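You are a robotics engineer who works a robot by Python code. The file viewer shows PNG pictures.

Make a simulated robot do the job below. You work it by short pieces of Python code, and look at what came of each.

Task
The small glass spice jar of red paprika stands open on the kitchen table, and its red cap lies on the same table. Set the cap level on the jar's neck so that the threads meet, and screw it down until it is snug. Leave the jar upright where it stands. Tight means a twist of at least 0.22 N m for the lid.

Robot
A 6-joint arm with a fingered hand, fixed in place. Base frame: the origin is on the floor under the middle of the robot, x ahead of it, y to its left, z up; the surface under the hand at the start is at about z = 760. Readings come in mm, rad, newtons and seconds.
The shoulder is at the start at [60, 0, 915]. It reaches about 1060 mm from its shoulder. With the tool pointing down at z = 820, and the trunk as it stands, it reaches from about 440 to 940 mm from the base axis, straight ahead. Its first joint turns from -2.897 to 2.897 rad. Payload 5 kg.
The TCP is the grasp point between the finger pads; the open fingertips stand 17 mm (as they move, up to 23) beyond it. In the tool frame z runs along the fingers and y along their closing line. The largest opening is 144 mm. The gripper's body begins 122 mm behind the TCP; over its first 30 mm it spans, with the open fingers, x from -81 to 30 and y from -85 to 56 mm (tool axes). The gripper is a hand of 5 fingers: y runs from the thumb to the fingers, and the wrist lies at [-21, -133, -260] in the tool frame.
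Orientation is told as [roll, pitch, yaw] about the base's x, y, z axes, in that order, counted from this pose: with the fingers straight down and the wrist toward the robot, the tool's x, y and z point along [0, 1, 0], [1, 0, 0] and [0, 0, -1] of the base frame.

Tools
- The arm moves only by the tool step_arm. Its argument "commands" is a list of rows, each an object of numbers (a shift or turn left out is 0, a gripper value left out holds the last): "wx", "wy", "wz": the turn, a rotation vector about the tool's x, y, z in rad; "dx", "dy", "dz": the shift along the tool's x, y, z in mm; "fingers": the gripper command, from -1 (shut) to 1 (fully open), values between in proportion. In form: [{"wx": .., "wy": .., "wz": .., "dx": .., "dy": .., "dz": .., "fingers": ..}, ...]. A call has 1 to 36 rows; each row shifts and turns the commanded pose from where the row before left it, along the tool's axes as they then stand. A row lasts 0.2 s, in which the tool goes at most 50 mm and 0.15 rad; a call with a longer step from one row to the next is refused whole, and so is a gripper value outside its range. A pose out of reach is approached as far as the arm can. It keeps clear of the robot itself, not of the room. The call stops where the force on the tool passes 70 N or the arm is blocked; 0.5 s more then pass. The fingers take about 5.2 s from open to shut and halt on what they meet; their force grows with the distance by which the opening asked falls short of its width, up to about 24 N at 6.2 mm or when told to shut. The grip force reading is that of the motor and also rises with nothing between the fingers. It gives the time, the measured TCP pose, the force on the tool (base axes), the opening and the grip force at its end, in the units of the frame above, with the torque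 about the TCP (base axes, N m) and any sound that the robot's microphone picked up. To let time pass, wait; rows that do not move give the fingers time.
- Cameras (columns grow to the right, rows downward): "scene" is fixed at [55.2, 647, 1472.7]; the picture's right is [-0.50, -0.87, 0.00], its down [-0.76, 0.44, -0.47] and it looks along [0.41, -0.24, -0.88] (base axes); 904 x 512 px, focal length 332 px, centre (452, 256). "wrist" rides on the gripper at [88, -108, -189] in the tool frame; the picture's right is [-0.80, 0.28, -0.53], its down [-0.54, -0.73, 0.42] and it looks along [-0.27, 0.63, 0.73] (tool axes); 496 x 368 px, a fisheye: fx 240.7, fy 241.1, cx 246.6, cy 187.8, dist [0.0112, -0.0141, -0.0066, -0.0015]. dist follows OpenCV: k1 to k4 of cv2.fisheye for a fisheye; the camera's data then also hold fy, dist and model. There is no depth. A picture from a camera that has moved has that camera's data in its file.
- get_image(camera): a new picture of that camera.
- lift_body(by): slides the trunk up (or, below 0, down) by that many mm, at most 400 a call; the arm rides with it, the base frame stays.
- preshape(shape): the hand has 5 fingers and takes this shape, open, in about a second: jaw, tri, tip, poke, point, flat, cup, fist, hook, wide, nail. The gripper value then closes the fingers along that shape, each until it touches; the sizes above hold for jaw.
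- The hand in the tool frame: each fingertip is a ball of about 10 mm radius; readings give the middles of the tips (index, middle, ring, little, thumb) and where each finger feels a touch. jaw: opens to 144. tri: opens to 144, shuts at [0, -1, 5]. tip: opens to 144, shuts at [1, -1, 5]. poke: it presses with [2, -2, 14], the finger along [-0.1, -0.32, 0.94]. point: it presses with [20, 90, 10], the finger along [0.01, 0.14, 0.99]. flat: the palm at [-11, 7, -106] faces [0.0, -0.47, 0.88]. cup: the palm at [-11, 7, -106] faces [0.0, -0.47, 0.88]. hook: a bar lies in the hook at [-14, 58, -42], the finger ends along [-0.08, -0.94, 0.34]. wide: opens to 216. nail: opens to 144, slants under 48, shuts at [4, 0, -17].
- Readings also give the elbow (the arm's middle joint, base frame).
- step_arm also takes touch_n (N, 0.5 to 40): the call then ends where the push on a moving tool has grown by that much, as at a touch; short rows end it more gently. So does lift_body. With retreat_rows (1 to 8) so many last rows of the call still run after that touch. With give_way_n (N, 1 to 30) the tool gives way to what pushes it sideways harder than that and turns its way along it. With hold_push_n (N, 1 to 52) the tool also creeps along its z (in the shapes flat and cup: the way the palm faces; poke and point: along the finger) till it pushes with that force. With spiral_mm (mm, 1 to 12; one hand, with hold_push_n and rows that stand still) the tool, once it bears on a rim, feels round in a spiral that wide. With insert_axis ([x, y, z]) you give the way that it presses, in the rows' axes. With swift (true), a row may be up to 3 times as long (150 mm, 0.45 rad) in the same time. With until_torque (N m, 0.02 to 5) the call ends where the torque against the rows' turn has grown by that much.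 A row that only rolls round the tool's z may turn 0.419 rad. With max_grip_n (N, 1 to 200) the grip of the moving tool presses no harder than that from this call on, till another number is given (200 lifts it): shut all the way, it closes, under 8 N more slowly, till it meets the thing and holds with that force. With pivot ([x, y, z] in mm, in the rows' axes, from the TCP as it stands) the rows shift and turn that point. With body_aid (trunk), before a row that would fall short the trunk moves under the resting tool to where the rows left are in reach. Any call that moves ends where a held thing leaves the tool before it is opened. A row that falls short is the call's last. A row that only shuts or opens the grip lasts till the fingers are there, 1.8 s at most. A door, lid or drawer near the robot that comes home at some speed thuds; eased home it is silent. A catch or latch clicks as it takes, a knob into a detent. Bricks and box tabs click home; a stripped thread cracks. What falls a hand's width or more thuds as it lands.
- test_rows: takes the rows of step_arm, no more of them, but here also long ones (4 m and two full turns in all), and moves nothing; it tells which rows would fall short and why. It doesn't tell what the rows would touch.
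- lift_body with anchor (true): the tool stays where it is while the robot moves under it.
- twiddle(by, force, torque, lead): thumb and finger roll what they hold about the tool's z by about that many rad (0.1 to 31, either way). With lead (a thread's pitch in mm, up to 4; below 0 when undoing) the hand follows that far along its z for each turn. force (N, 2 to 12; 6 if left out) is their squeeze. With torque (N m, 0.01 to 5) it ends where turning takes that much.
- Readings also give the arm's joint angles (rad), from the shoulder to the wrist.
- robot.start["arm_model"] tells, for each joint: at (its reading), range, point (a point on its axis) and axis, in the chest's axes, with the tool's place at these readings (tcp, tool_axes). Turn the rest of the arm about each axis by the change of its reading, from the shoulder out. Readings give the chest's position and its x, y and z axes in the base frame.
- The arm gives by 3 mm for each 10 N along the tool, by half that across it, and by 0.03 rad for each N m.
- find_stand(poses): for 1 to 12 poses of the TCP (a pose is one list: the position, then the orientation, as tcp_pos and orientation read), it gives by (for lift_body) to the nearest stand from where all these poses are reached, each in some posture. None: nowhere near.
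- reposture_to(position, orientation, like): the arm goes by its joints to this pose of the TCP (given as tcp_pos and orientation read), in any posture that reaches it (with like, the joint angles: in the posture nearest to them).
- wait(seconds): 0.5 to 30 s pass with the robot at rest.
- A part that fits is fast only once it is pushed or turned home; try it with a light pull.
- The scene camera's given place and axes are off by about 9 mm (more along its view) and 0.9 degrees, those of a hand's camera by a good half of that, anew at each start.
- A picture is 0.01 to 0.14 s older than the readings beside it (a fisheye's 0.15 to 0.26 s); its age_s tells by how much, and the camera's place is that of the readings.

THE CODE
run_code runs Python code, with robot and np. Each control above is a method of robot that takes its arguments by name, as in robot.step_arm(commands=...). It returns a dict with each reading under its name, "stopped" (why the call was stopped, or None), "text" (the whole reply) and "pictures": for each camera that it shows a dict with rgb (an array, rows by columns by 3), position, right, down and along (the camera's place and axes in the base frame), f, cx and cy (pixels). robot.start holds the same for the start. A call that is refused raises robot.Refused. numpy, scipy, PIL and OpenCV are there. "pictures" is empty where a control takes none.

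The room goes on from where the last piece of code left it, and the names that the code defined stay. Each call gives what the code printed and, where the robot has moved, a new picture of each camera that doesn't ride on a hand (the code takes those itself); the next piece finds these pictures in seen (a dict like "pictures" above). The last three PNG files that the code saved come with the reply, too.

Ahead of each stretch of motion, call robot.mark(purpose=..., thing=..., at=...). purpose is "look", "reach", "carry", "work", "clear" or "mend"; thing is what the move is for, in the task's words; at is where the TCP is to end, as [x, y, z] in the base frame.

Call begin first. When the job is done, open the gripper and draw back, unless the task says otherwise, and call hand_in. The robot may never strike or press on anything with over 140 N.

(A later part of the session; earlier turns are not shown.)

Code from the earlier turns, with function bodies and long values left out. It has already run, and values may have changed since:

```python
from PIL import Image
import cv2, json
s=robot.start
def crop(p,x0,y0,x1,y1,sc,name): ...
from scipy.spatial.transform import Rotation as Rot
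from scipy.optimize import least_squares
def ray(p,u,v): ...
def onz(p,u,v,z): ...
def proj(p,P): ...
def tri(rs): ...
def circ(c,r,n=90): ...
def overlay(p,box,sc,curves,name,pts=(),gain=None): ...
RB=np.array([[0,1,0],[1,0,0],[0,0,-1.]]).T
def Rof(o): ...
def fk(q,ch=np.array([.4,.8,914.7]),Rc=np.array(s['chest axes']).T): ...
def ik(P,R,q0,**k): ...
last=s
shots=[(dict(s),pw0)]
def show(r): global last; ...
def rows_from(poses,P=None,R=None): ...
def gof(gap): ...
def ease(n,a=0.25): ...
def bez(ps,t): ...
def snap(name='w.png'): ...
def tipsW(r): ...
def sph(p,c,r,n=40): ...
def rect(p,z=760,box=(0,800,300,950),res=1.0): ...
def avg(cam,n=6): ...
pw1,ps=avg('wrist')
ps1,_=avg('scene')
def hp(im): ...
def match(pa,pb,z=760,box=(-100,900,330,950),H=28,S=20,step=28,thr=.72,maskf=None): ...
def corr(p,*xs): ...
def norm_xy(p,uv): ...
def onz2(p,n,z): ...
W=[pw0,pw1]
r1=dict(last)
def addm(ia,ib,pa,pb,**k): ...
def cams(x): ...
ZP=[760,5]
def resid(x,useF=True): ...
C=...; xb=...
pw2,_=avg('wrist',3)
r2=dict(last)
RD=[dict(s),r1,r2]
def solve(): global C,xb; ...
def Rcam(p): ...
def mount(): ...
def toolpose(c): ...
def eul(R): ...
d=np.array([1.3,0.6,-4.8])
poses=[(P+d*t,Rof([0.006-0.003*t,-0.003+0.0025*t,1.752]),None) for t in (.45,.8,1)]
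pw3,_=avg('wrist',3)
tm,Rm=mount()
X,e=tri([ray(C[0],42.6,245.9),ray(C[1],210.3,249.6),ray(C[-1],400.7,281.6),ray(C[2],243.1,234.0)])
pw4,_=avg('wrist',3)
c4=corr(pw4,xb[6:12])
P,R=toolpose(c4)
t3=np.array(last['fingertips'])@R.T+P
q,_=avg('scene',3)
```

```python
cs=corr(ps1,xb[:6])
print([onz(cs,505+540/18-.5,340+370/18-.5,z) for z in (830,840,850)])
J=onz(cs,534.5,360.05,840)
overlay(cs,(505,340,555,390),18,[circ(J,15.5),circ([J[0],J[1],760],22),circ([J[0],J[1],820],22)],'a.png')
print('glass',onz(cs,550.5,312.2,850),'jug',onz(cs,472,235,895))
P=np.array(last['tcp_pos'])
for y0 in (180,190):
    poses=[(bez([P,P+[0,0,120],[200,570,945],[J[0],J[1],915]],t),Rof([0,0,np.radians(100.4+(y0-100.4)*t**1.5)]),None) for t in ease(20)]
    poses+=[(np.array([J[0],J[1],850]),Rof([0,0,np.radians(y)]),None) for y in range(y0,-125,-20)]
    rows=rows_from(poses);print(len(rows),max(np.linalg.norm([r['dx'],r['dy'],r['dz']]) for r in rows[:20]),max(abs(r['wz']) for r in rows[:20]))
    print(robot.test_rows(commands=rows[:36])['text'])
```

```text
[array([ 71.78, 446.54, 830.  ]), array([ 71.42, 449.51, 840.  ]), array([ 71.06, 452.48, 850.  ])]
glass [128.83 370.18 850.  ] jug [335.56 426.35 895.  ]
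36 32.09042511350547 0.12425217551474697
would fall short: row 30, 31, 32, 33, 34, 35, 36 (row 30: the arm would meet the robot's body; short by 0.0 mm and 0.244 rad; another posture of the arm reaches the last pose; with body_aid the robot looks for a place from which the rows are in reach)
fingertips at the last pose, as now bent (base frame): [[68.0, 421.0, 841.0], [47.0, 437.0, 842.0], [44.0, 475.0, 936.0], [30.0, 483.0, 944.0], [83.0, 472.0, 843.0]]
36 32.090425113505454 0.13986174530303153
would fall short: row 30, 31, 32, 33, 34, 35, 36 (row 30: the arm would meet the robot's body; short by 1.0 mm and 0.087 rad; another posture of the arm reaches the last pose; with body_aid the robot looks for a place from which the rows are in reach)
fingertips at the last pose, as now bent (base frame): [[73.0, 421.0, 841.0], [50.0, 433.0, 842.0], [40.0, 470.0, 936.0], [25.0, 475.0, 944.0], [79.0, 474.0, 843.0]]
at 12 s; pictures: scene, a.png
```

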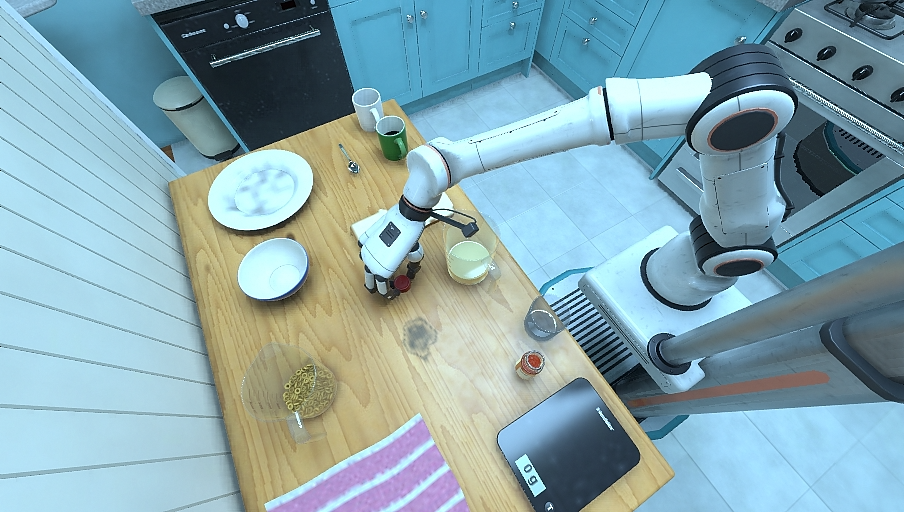

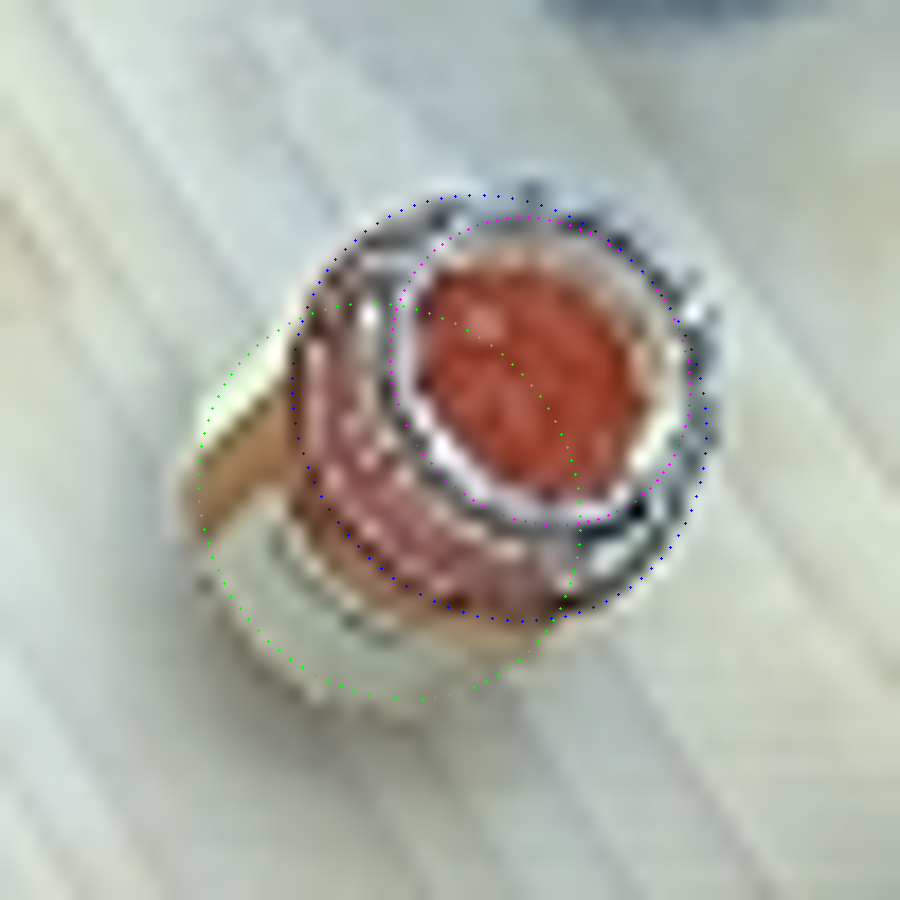

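```python
robot.mark(purpose='carry',thing='red cap',at=[71,453,850])
P=np.array(last['tcp_pos'])
poses=[(bez([P,P+[0,0,130],[190,560,955],[71,453.5,922]],t),Rof([0.005*(1-t),-0.002*(1-t),np.radians(100.4+(190-100.4)*t**1.5)]),None) for t in ease(20)]
show(robot.step_arm(commands=rows_from(poses)))
pw5,_=avg('wrist',6);r5=dict(last)
crop(pw5,0,0,496,368,2,'w.png');crop(pw5,160,190,290,310,8,'a.png')
```

```text
t: 16.9
tcp_pos: [70.2, 451.7, 918.9]
orientation: [-0.004, 0.004, -2.971]
force: [-0.6, -0.8, 0.2]
torque: [-0.01, -0.01, -0.02]
finger_gap: 29.9
grasp_force: 16.8
shape: tri
fingertips: [[12.0, 25.6, 6.0], [-13.0, 22.9, 4.9], [-35.4, -6.4, -92.6], [-52.9, -8.0, -100.7], [0.6, -27.2, 4.5]]
touch: [[9.9, 17.9, 4.7], [-8.4, 16.8, 3.7], -, -, [3.4, -18.8, 3.8]]
joint angles: [-1.3, 0.197, 0.0, 1.649, -0.059, 1.946, -2.723]
elbow: [86.8, 107.1, 1255.2]
joints allow a turn about the tool's z of: [3.142, -0.175]
trunk travel left (down, up): [-324.0, 266.0]
chest position: [0.7, 1.6, 915.6]
chest axes: [[1.0, 0.0, 0.0002], [0.0, 1.0, -0.0017], [-0.0002, 0.0017, 1.0]]
at 17 s; pictures: scene, w.png, a.png
```

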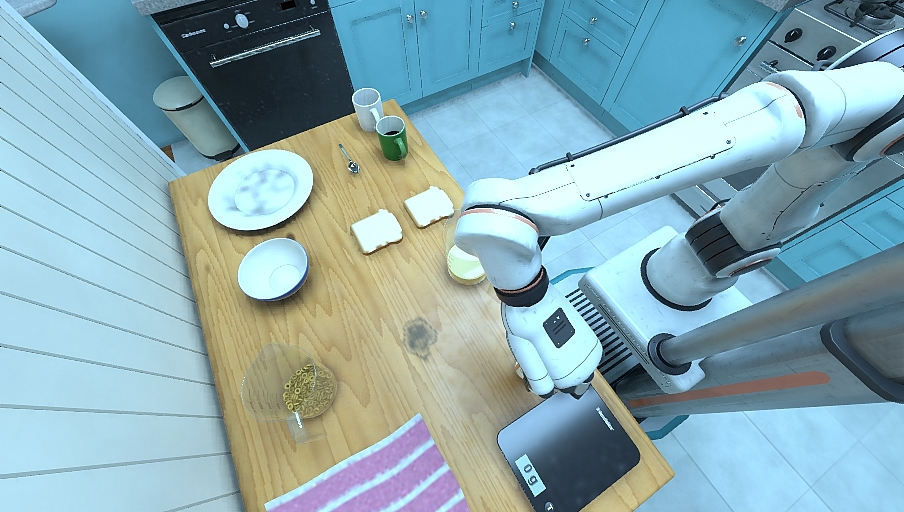

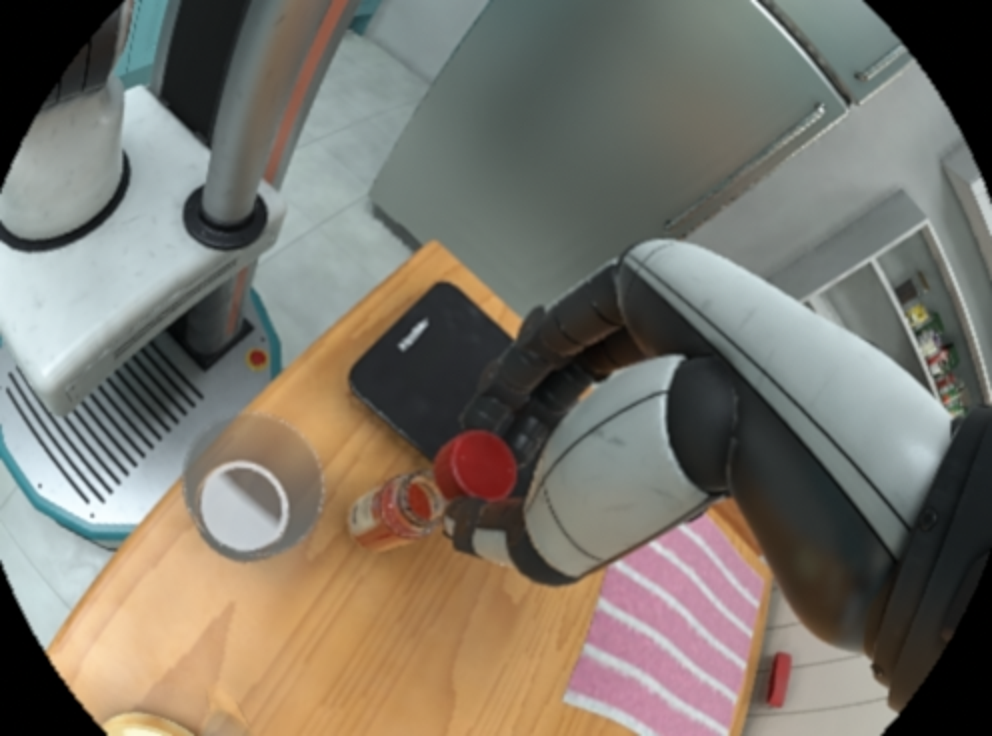

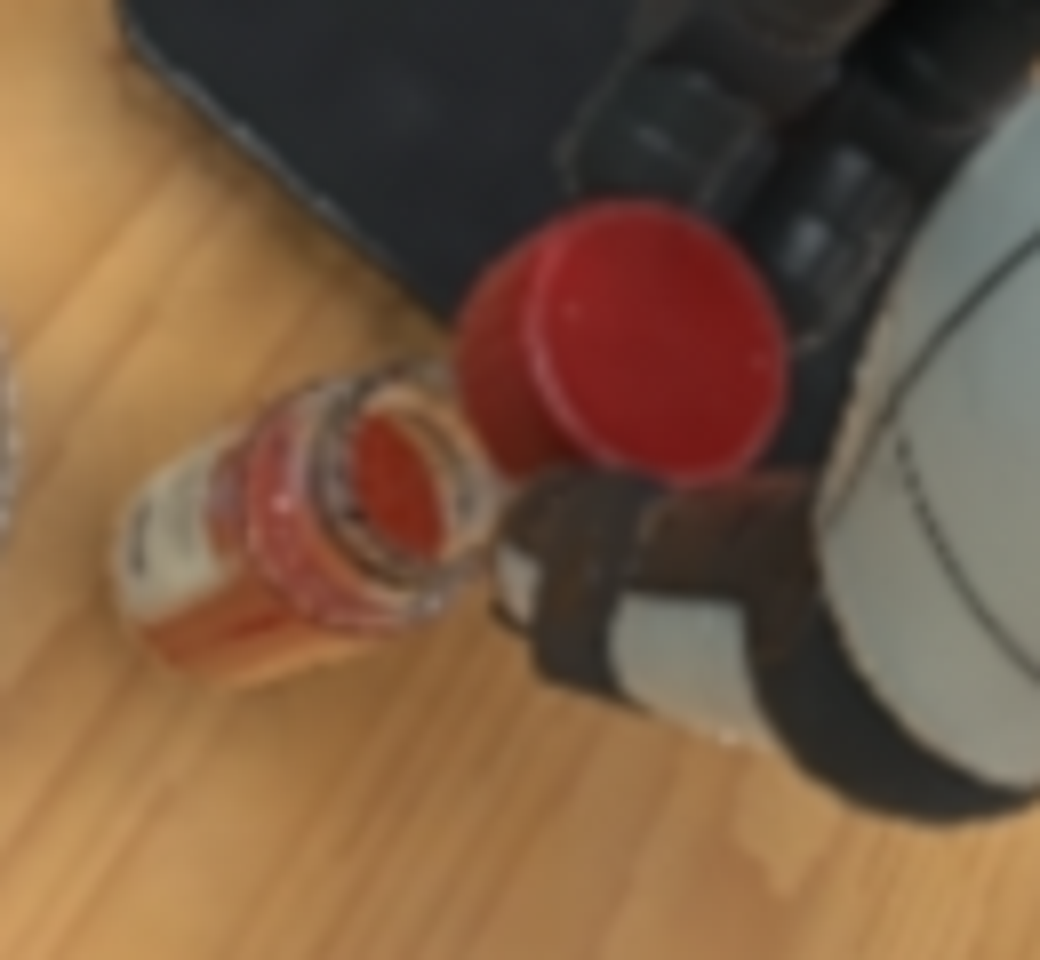

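```python
W.append(pw5);RD.append(r5);ZP[:]=[760.3,0.8]
print(addm(-1,4,ps1,pw5,thr=.8,H=22,step=20,box=(-150,500,300,950)),addm(1,4,pw1,pw5,thr=.85))
solve();tm,Rm=mount()
P5,R5=toolpose(C[4]);print(P5,1000*eul(R5))
J,e=tri([ray(C[-1],534.5,360.05),ray(C[4],160+425/8-.5,190+478/8-.5)]);print(J,e)
C[-1]['rgb']=ps1['rgb']
capT=R5@np.array([1.5,2.3,0.8])+P5
overlay(C[4],(168,208,268,283),12,[circ(J,15.5),circ([J[0],J[1],760],22),circ([J[0],J[1],J[2]-23],22),circ(capT,18.5),circ(capT-[0,0,16.5],18.5)],'a.png')
overlay(C[-1],(505,340,555,390),18,[circ(J,15.5),circ([J[0],J[1],760],22),circ([J[0],J[1],J[2]-23],22)],'b.png')
```

```text
26 11
[ 8.88 -2.71 -7.48 -5.44 -0.38 -0.14  1.29  3.84 -3.8   3.26  2.43 -9.7   0.05]
[[-0.64 -0.29  0.17  0.02  0.28 -0.13]
 [-0.46  1.57  0.54 -1.72 -0.81 -0.5 ]
 [ 0.38 -0.4  -1.81  1.23  0.27  1.01]
 [ 0.11 -0.39  0.49 -0.28 -0.86 -0.43]
 [ 0.66 -0.34  0.54  0.93  1.26 -0.5 ]]
0.47754909802214385
mount [[  84.13 -113.2  -191.12]
 [  84.01 -110.59 -191.43]
 [  84.52 -111.79 -190.55]
 [  85.16 -114.08 -190.03]
 [  82.81 -114.69 -190.44]
 [  83.15 -112.48 -190.96]] [[1.6, -0.1, 0.9], [-1.9, 1.6, -0.6], [1.0, -2.0, -1.1], [-1.4, -1.2, 0.0], [0.4, 0.6, -1.1], [0.3, 1.0, 1.9]]
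[ 70.75 453.36 918.83] [   -4.35     3.12 -2969.6 ]
[ 72.62 452.52 853.59] [np.float64(0.022199101034788213), np.float64(0.022199101034774214)]
at 17 s; pictures: a.png, b.png
```

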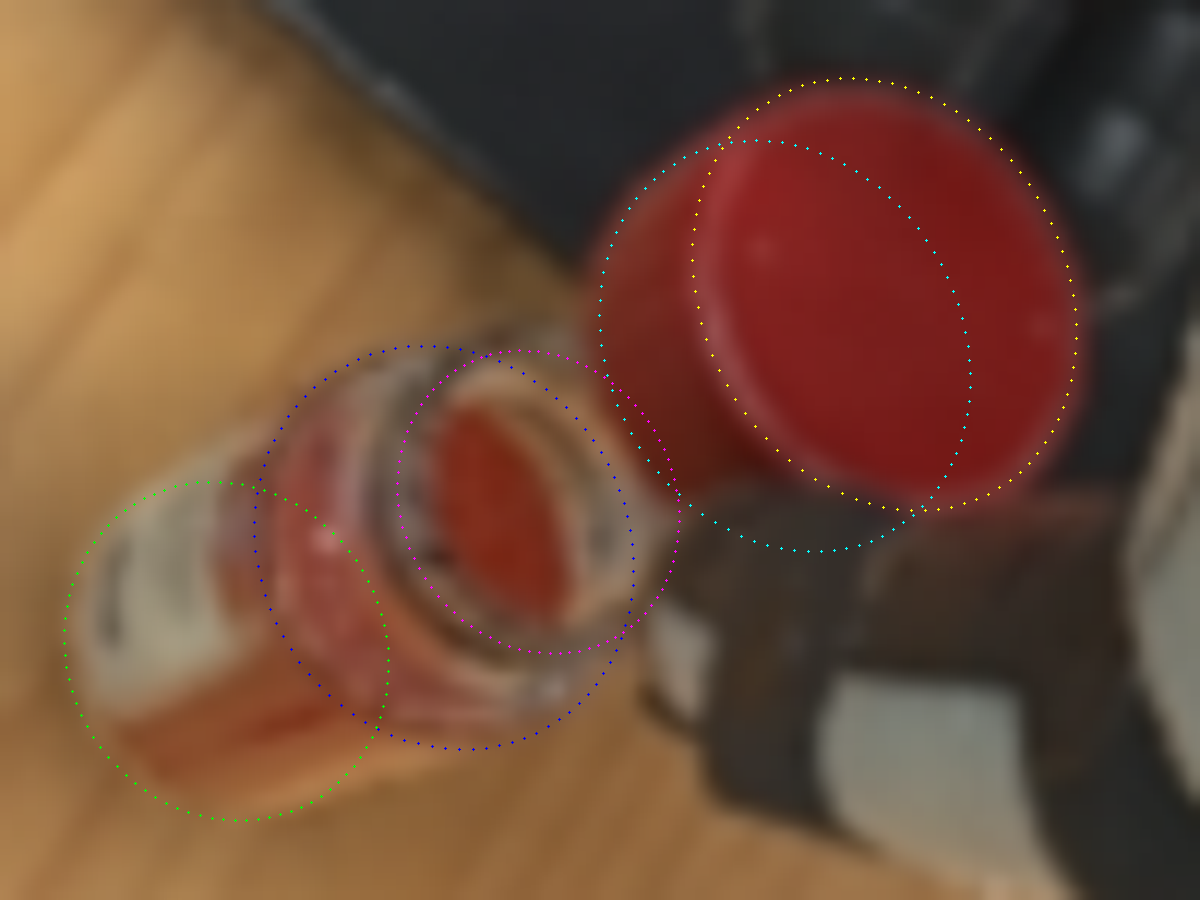

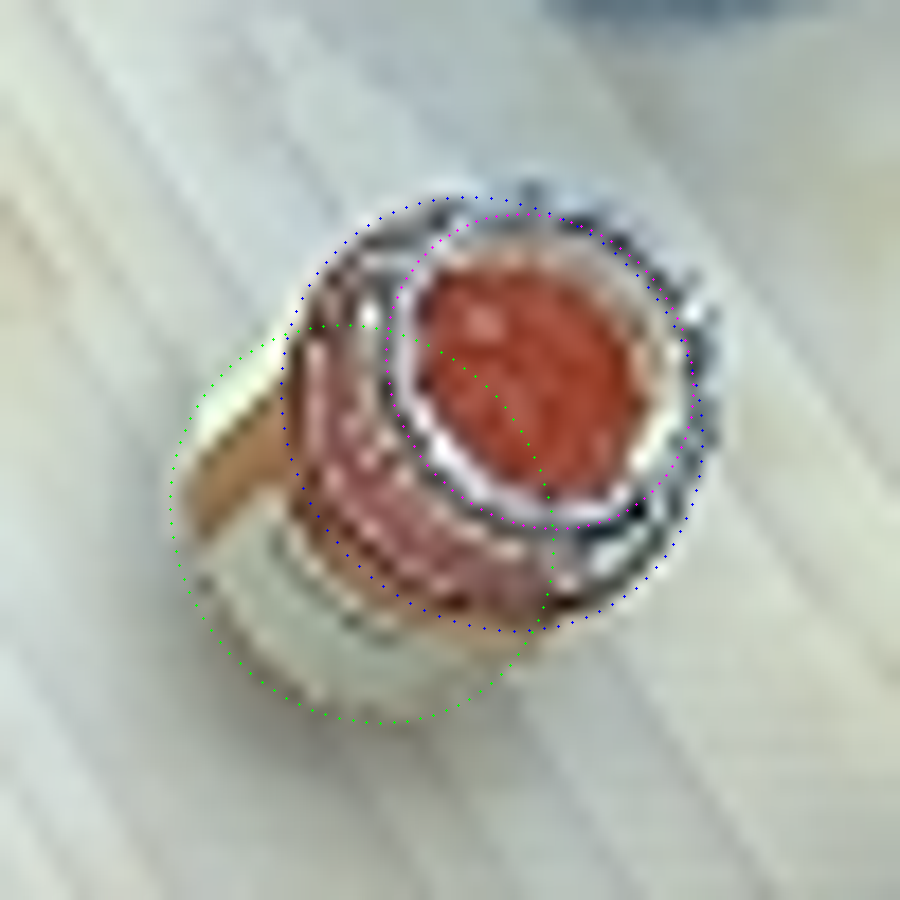

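```python
from scipy.ndimage import map_coordinates, gaussian_filter1d
def toolcam(p):
    q=dict(p);q.update(position=tm,right=Rm[:,0],down=Rm[:,1],along=Rm[:,2]);return q
def cpts(x,r,h,ang):
    Rr=Rot.from_rotvec([x[3],x[4],0]).as_matrix()
    return np.stack([r*np.cos(ang),r*np.sin(ang),np.full(len(ang),h)],1)@Rr.T+x[:3]
def capfit(p,x0,name,R_=18.5,H=16.5,bot=(-40,30),far=(45,205),near=(-120,20),zs=1.0):
    c=toolcam(p);im=p['rgb'].astype(float);x=np.array(x0,float)
    arcs=[(R_-.4,.4,np.radians(np.arange(*far,5)),'e'),(R_,H,np.radians(np.arange(*bot,4)),'g'),(R_-1,.5,np.radians(np.arange(*near,5)),'r')]
    for it in range(3):
        obs=[]
        for r,h,a,k in arcs:
            uv=proj(c,cpts(x,r,h,a));n=proj(c,cpts(x,r,h,a+.01))-uv;n=np.c_[n[:,1],-n[:,0]];n/=np.linalg.norm(n,axis=1)[:,None]
            n*=np.sign(((proj(c,cpts(x,r+1,h,a))-uv)*n).sum(1))[:,None]
            t=np.arange(-3,3.01,.1);S=uv[:,None]+t[None,:,None]*n[:,None]
            v=np.stack([map_coordinates(im[...,j],[S[...,1],S[...,0]],order=3) for j in range(3)],-1)
            if k=='r': f=-gaussian_filter1d(v[...,1]+v[...,2],5,axis=1,order=2,mode='nearest')
            else: f=np.linalg.norm(gaussian_filter1d(v,5,axis=1,order=1,mode='nearest'),axis=2)
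            f[:,:8]=-9;f[:,-8:]=-9
            obs.append((uv+t[f.argmax(1)][:,None]*n,n))
        def res(y): return np.concatenate([((proj(c,cpts(y,r,h,a))-o)*n).sum(1)/.4 for (r,h,a,k),(o,n) in zip(arcs,obs)]+[[(y[2]-x0[2])/zs*4]])
        so=least_squares(res,x,loss='soft_l1');x=so.x
    a=np.linspace(0,6.28,70)
    overlay(c,(208,208,268,264),8,[cpts(x,R_,0,a),cpts(x,R_,H,a)],name)
    print(name,x[:3],np.degrees(x[3:]),np.sqrt(np.mean(so.fun**2))*.4);return x
ims=[]
for q,z in ((pw2,4),(pw3,1),(pw4,.5),(pw5,.3)):
    xc=capfit(q,[1,2.3,z,0,0],'t.png');ims.append(np.array(Image.open('t.png')))
Image.fromarray(np.vstack([np.hstack(ims[:2]),np.hstack(ims[2:])])).save('t.png')
```

```text
t.png [-2.12  3.98  3.72] [-1.39  1.78] 0.711693368332182
t.png [-0.41  3.72  0.75] [-2.1   1.97] 0.6617215775709493
t.png [0.97 2.88 0.51] [-2.35  2.5 ] 0.7893766605975322
t.png [ 3.6  -1.24 -5.75] [1.03 0.91] 1.1895057299846419
at 17 s; pictures: t.png
```

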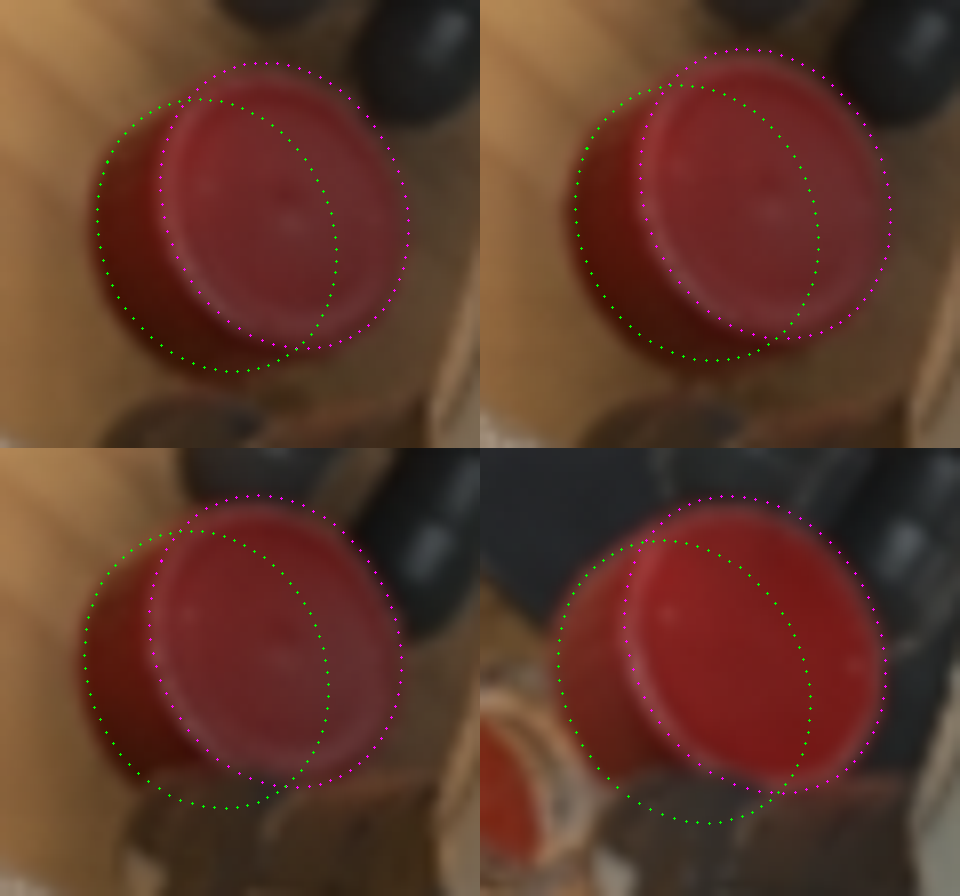

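```python
cc=np.array([2.0,1.2,0.])
P=np.array(last['tcp_pos']);o=np.array(last['orientation']);d=np.array([2.6,1.4,-43.])
poses=[(P+d*[min(1,1.5*t),min(1,1.5*t),t],Rof(o+np.array([.002,-.0015,0])*t),None) for t in ease(6,.4)]
show(robot.step_arm(commands=rows_from(poses)))
def look(name='a.png',n=4,ref=4):
    global tm,Rm
    q,_=avg('wrist',n);W.append(q);RD.append(dict(last));i=len(W)-1
    print(addm(-1,i,ps1,q,thr=.8,H=22,step=20,box=(-150,500,300,950)),addm(ref,i,W[ref],q,thr=.9,H=20,step=16,box=(-200,400,290,750)))
    solve();return i
i=look()
J,e=tri([ray(C[-1],534.5,360.05),ray(C[4],160+425/8-.5,190+478/8-.5)]);print(J,e)
Pv,Rv=toolpose(C[i]);print(Pv,1000*eul(Rv),'jar in tool',Rv.T@(J-Pv))
capT=Rv@cc+Pv
overlay(C[i],(168,203,268,283),12,[circ(J,15.5),circ([J[0],J[1],760],22),circ([J[0],J[1],J[2]-23],22),circ(capT,18.5),circ(capT-[0,0,17],18.5)],'a.png')
```

```text
t: 18.4
tcp_pos: [72.2, 453.9, 875.7]
orientation: [-0.002, 0.004, -2.971]
force: [0.6, 0.1, 0.3]
torque: [0.01, -0.02, 0.0]
finger_gap: 29.5
grasp_force: 16.6
shape: tri
fingertips: [[12.0, 25.6, 6.0], [-12.1, 22.6, 4.8], [-35.4, -6.4, -92.6], [-52.9, -8.0, -100.7], [0.3, -27.2, 4.2]]
touch: [[9.7, 17.9, 4.3], [-8.0, 16.8, 2.7], -, -, [1.6, -18.4, 3.7]]
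joint angles: [-1.297, 0.227, 0.0, 1.717, -0.005, 1.834, -2.723]
elbow: [90.6, 113.1, 1250.7]
joints allow a turn about the tool's z of: [1.571, -0.175]
trunk travel left (down, up): [-324.0, 266.0]
chest position: [0.7, 1.6, 915.6]
chest axes: [[1.0, 0.0, 0.0002], [0.0, 1.0, -0.0018], [-0.0002, 0.0018, 1.0]]
22 99
[ 9.05 -2.89 -7.19 -5.65 -0.68  0.23  1.41  3.87 -3.71  3.19  2.44 -9.51  0.03]
[[-0.77 -0.33  0.27  0.02  0.22 -0.11]
 [-0.51  1.63  0.54 -1.76 -0.75 -0.55]
 [ 0.34 -0.35 -1.82  1.2   0.32  0.96]
 [ 0.07 -0.33  0.48 -0.31 -0.81 -0.49]
 [ 0.34 -0.17  0.71  0.58  1.89 -0.41]
 [ 0.59 -0.3  -0.24  0.45 -0.71  0.05]]
0.5201459369067091
[ 72.79 452.62 853.58] [np.float64(0.055071738002184865), np.float64(0.0550717380020945)]
[ 73.15 452.74 876.78] [   -2.14     2.67 -2970.  ] jar in tool [ 0.11  0.44 23.21]
at 18 s; pictures: scene, a.png
```

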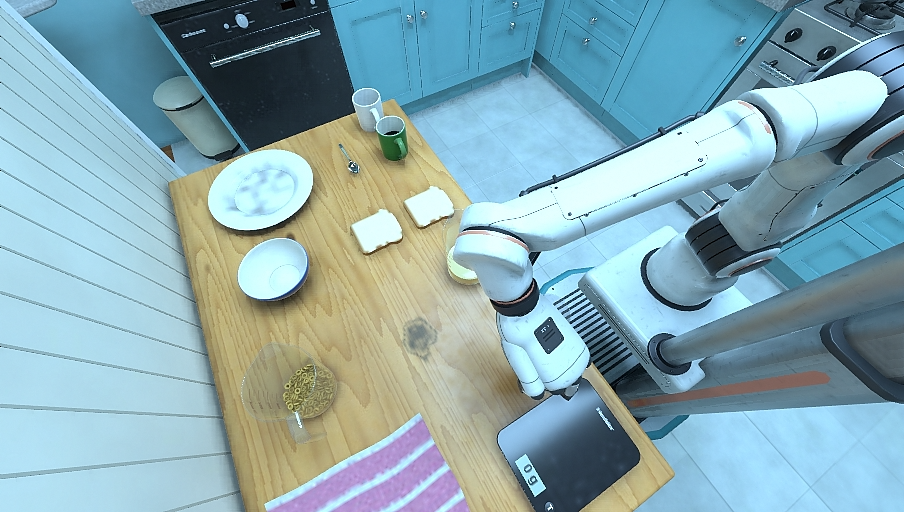

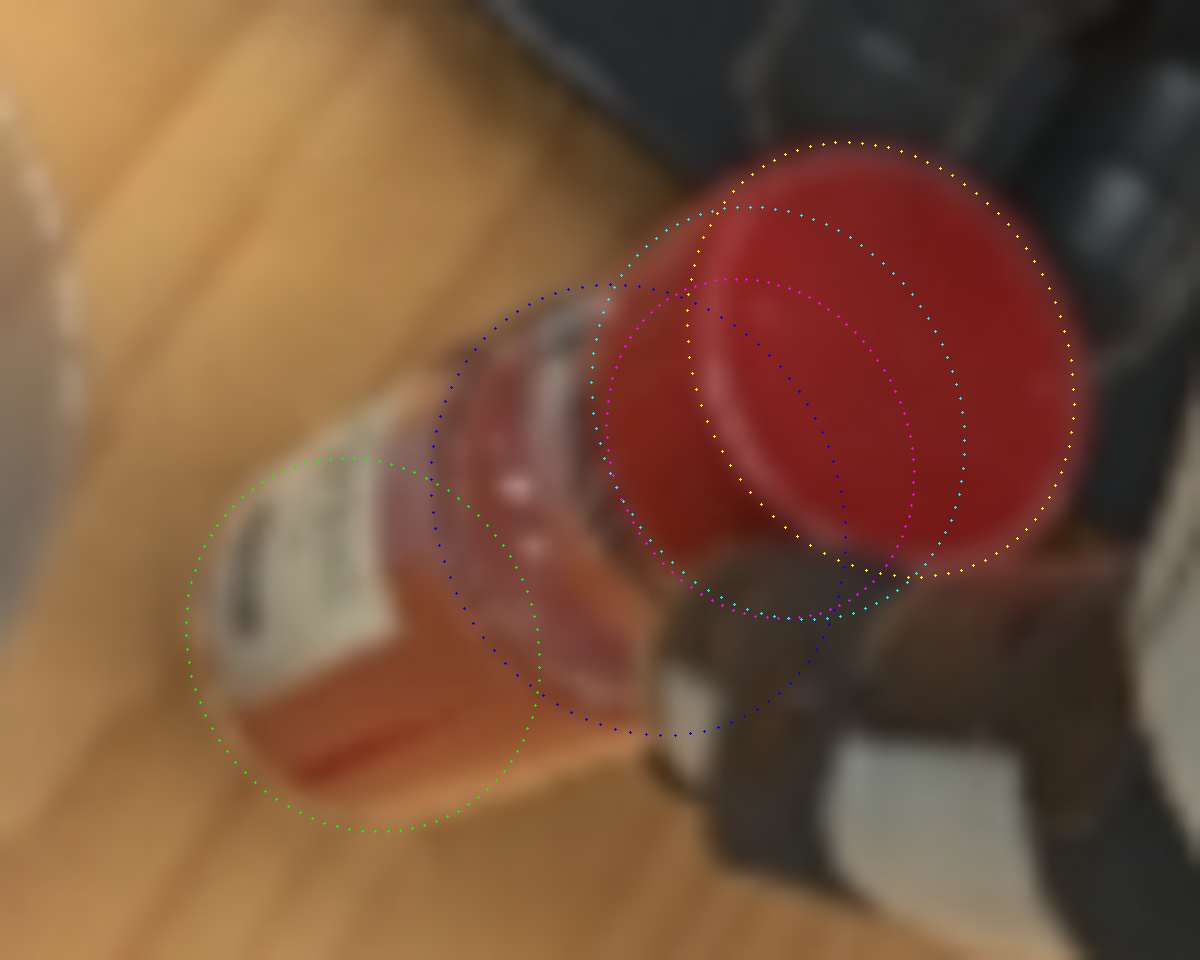

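```python
rows=[dict(dx=-1.1,dy=-0.3,dz=2),dict(dx=-.4,dy=-0.1,dz=2)]+[dict(dz=2)]*10
show(robot.step_arm(commands=rows,touch_n=3))
def look2(name='a.png',ref=4):
    i=look(ref=ref)
    Pv,Rv=toolpose(C[i]);print(Pv,1000*eul(Rv),'jar in tool',Rv.T@(J-Pv))
    capT=Rv@cc+Pv
    overlay(C[i],(168,203,268,283),12,[circ(J,15.5),circ([J[0],J[1],760],22),circ([J[0],J[1],J[2]-23],22),circ(capT,18.5),circ(capT-[0,0,17],18.5)],name)
cc=np.array([1.6,0.8,0.])
look2()
```

```text
t: 20.5
tcp_pos: [72.3, 455.7, 866.6]
orientation: [-0.004, 0.004, -2.971]
force: [0.4, -0.6, 0.2]
torque: [0.03, 0.02, 0.02]
finger_gap: 29.0
grasp_force: 20.0
shape: tri
fingertips: [[13.1, 24.4, 4.8], [-12.3, 22.9, 4.8], [-35.4, -6.4, -92.6], [-52.9, -8.0, -100.7], [0.3, -27.2, 4.2]]
touch: [[10.9, 18.4, 4.5], [-7.8, 16.2, 5.0], -, -, [0.8, -18.9, 3.9]]
joint angles: [-1.297, 0.239, 0.0, 1.728, 0.009, 1.808, -2.723]
elbow: [94.9, 118.4, 1249.8]
joints allow a turn about the tool's z of: [1.571, -0.175]
trunk travel left (down, up): [-324.0, 266.0]
chest position: [0.6, 1.6, 915.6]
chest axes: [[1.0, 0.0, 0.0002], [0.0, 1.0, -0.0018], [-0.0002, 0.0018, 1.0]]
stopped in row 8: the force on the tool changed by as much as was asked; the commanded pose now lies on the row's line, as far along as the tool got
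23 93
[ 8.9  -3.05 -7.28 -5.84 -0.39  0.48  1.4   3.93 -3.74  3.07  2.52 -9.23  0.02]
[[-0.72 -0.32  0.29 -0.05  0.26 -0.13]
 [-0.51  1.6   0.54 -1.74 -0.74 -0.55]
 [ 0.33 -0.38 -1.83  1.21  0.33  0.95]
 [ 0.06 -0.37  0.47 -0.3  -0.8  -0.5 ]
 [ 0.43 -0.3   0.78  0.54  2.03 -0.24]
 [ 0.66 -0.41 -0.2   0.51 -0.56  0.2 ]
 [-0.18  0.35 -0.12  0.01 -0.38 -0.28]]
0.5222267954991469
[ 73.46 454.32 865.51] [   -3.47     4.62 -2971.21] jar in tool [ 1.61  1.   11.92]
at 20 s; pictures: scene, a.png
```

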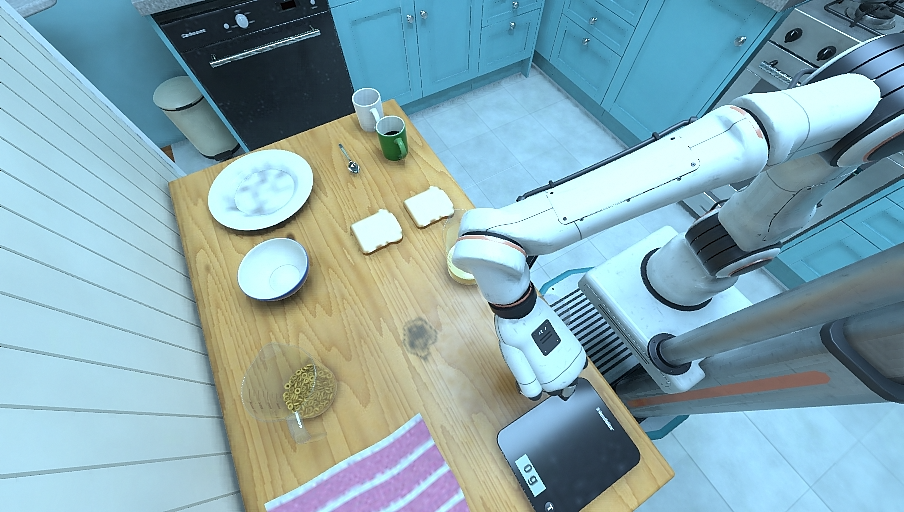

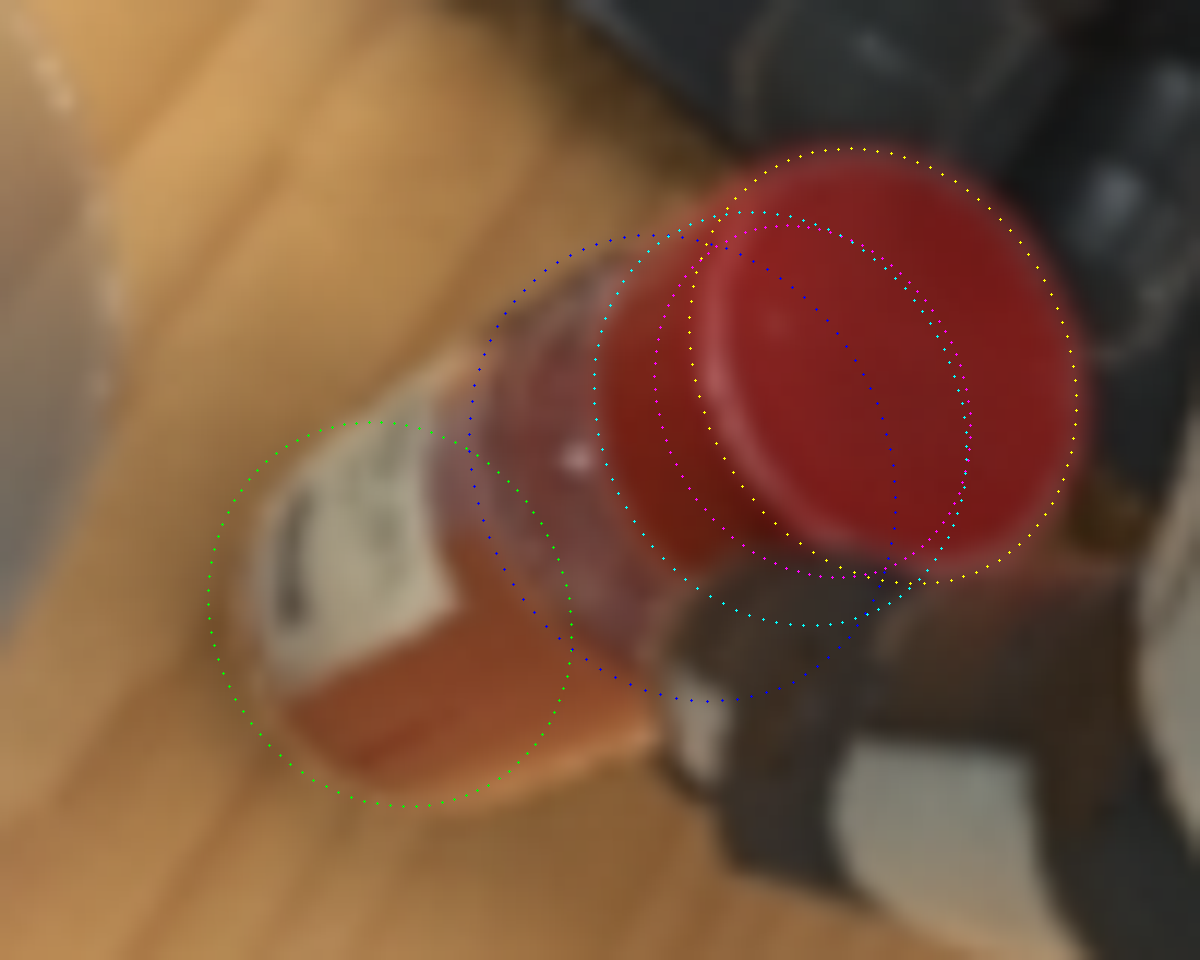

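```python
show(robot.wait(seconds=1.0))
def unwrap(c,J,r=22,z0=755,z1=870,sc=4):
    a=np.radians(np.arange(-180,180,0.5));z=np.arange(z1,z0,-1/sc)
    A,Z=np.meshgrid(a,z);G=np.stack([J[0]+r*np.cos(A),J[1]+r*np.sin(A),Z],-1)
    uv=proj(c,G.reshape(-1,3)).reshape(*A.shape,2).astype(np.float32)
    im=cv2.remap(c['rgb'],uv[...,0],uv[...,1],cv2.INTER_CUBIC)
    vis=((c['position'][:2]-G[...,:2])*np.stack([np.cos(A),np.sin(A)],-1)).sum(-1)>0
    im[~vis]=0;im[:8,::60]=255
    return im
def side(c,J,sc=5):
    d=c['position'][:2]-J[:2];d/=np.linalg.norm(d);t=np.array([-d[1],d[0]])
    S,Z=np.meshgrid(np.arange(-40,40,1/sc),np.arange(900,700,-1/sc))
    G=np.stack([J[0]+S*t[0],J[1]+S*t[1],Z],-1)
    uv=proj(c,G.reshape(-1,3)).reshape(*S.shape,2).astype(np.float32)
    im=cv2.remap(c['rgb'],uv[...,0],uv[...,1],cv2.INTER_CUBIC)
    for s_ in (-22,0,22): im[::6,int((s_+40)*sc)]=(0,255,0)
    im[::10*sc,::6]=(0,255,255)
    return im
look2('a.png')
Image.fromarray(np.hstack([side(C[k],J) for k in (5,6,7)])).save('b.png')
Image.fromarray(np.hstack([unwrap(C[k],J)[:,120:480] for k in (5,6,7)])).save('c.png')
```

```text
t: 21.5
tcp_pos: [72.3, 455.6, 866.7]
orientation: [-0.004, 0.004, -2.971]
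force: [-0.6, 0.4, 0.4]
mean force: [0.03, -0.13, 0.16]
torque: [-0.02, 0.02, -0.03]
finger_gap: 29.1
grasp_force: 16.9
shape: tri
fingertips: [[11.5, 25.2, 5.7], [-12.3, 22.9, 4.8], [-35.4, -6.4, -92.6], [-52.9, -8.0, -100.7], [0.3, -27.2, 4.2]]
touch: [[9.3, 17.9, 5.4], [-7.7, 16.1, 3.6], -, -, [1.2, -18.4, 4.2]]
joint angles: [-1.297, 0.239, 0.0, 1.728, 0.009, 1.808, -2.723]
elbow: [94.9, 118.4, 1249.8]
trunk travel left (down, up): [-324.0, 266.0]
chest position: [0.6, 1.6, 915.6]
chest axes: [[1.0, 0.0, 0.0002], [0.0, 1.0, -0.0018], [-0.0002, 0.0018, 1.0]]
23 95
[ 8.8  -3.16 -7.29 -5.99 -0.18  0.8   1.38  3.97 -3.75  2.93  2.67 -8.93  0.02]
[[-0.7  -0.31  0.3  -0.1   0.26 -0.14]
 [-0.52  1.58  0.53 -1.74 -0.74 -0.54]
 [ 0.32 -0.41 -1.83  1.21  0.33  0.94]
 [ 0.05 -0.4   0.47 -0.3  -0.81 -0.51]
 [ 0.5  -0.38  0.83  0.5   2.06 -0.18]
 [ 0.71 -0.47 -0.17  0.55 -0.49  0.26]
 [-0.12  0.29 -0.09  0.05 -0.32 -0.22]
 [-0.19  0.26 -0.12  0.01 -0.15 -0.13]]
0.5183404461163117
[ 73.41 454.3  865.56] [   -3.32     4.21 -2971.75] jar in tool [ 1.6   0.95 11.97]
at 21 s; pictures: scene, a.png, b.png, c.png
```

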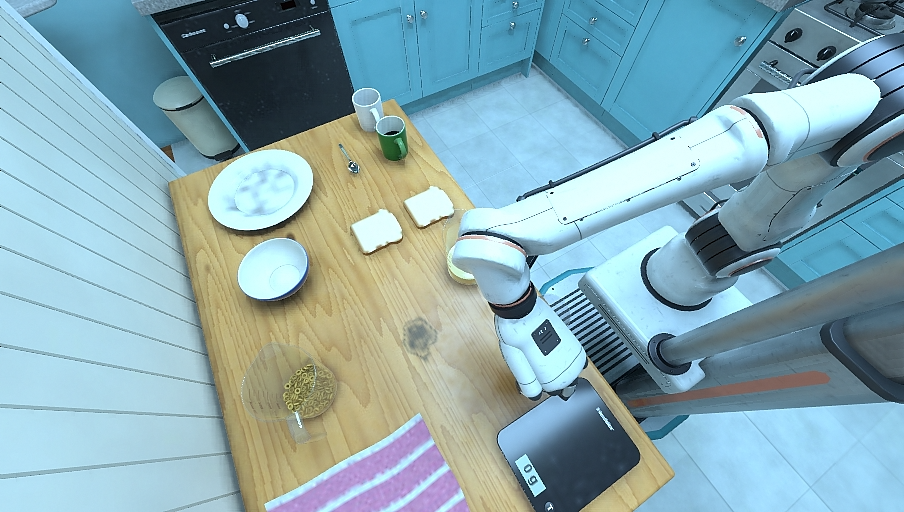

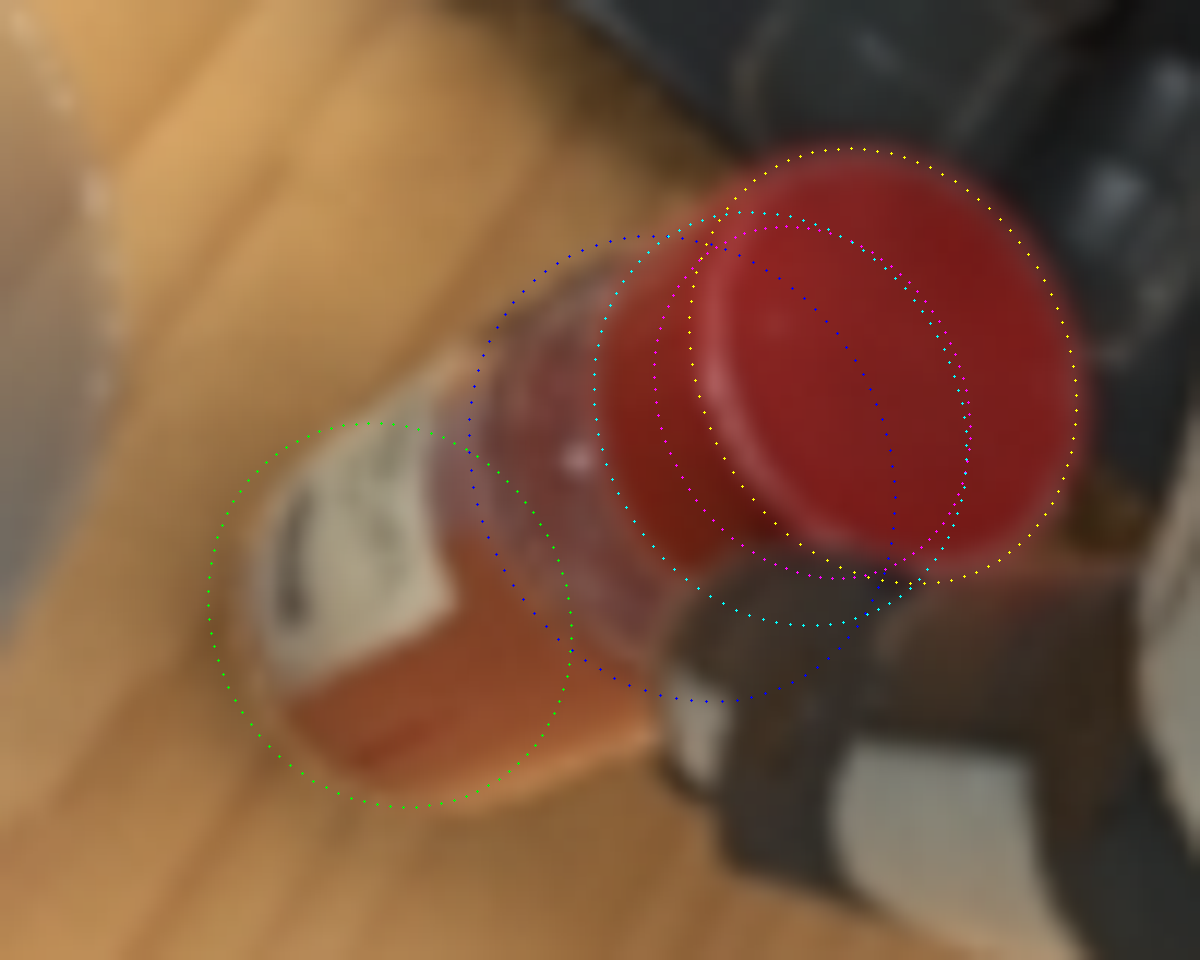

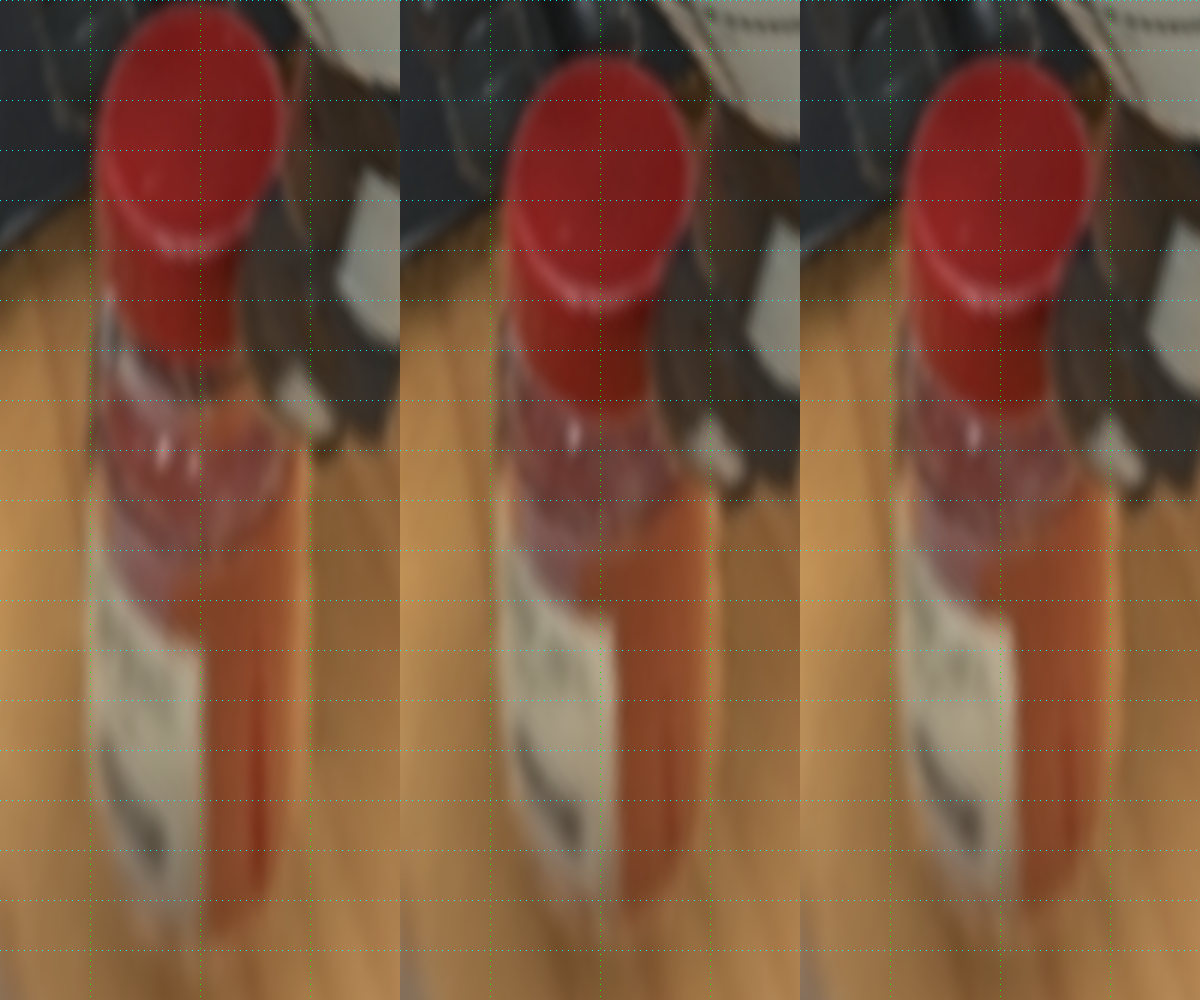

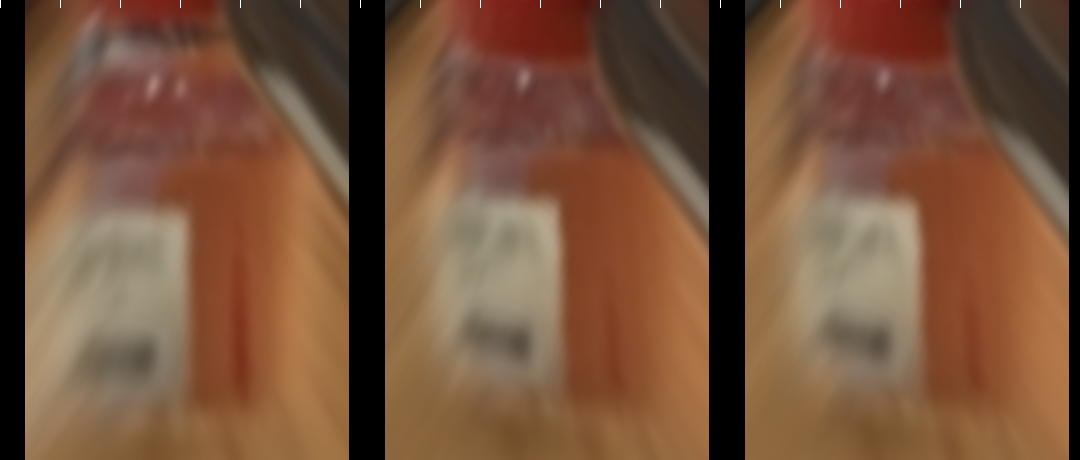

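```python
robot.mark(purpose='work',thing='red cap',at=[72,454,862])
rows=[dict(wz=0.0),dict(wz=0.0),dict(wz=0.03),dict(wz=0.07)]+[dict(wz=0.1)]*7
show(robot.step_arm(commands=rows,hold_push_n=12,pivot=[1.5,0.7,0],until_torque=0.2))
def look3(n=3):
    q,_=avg('wrist',n);c=corr(q,xb[6:12]);V.append((dict(last),c));Pv,Rv=toolpose(c);print('vis',Pv,np.degrees(eul(Rv)))
    return c
V=[(dict(RD[7]),C[7])]
J2=np.array([72.0,454.8,853.6])
c=look3()
def pics(k=3):
    Image.fromarray(np.hstack([side(v[1],J2) for v in V[-k:]])).save('b.png')
    Image.fromarray(np.vstack([unwrap(v[1],J2,z1=840) for v in V[-k:]])).save('c.png')
pics()
```

```text
t: 24.1
tcp_pos: [72.8, 454.9, 864.4]
orientation: [0.003, 0.004, 2.513]
force: [0.3, -1.0, 11.3]
torque: [-0.01, 0.03, 0.04]
finger_gap: 29.5
grasp_force: 24.1
shape: tri
fingertips: [[13.9, 24.9, 4.8], [-12.4, 22.1, 4.1], [-35.4, -6.4, -92.6], [-52.9, -8.0, -100.7], [0.6, -26.6, 4.1]]
touch: [[11.5, 17.0, 5.2], [-7.8, 15.4, 3.4], -, -, [2.6, -19.3, 3.6]]
joint angles: [-1.244, -0.024, 0.0, 2.049, 0.393, 1.218, -1.963]
elbow: [69.7, 29.9, 1268.4]
joints allow a turn about the tool's z of: [0.698, -1.047]
trunk travel left (down, up): [-324.0, 266.0]
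chest position: [-0.6, -0.6, 914.8]
chest axes: [[1.0, 0.0, 0.0002], [0.0, 1.0, -0.001], [-0.0002, 0.001, 1.0]]
vis [ 73.46 455.52 863.28] [  0.06   0.25 144.06]
at 24 s; pictures: scene, b.png, c.png
```

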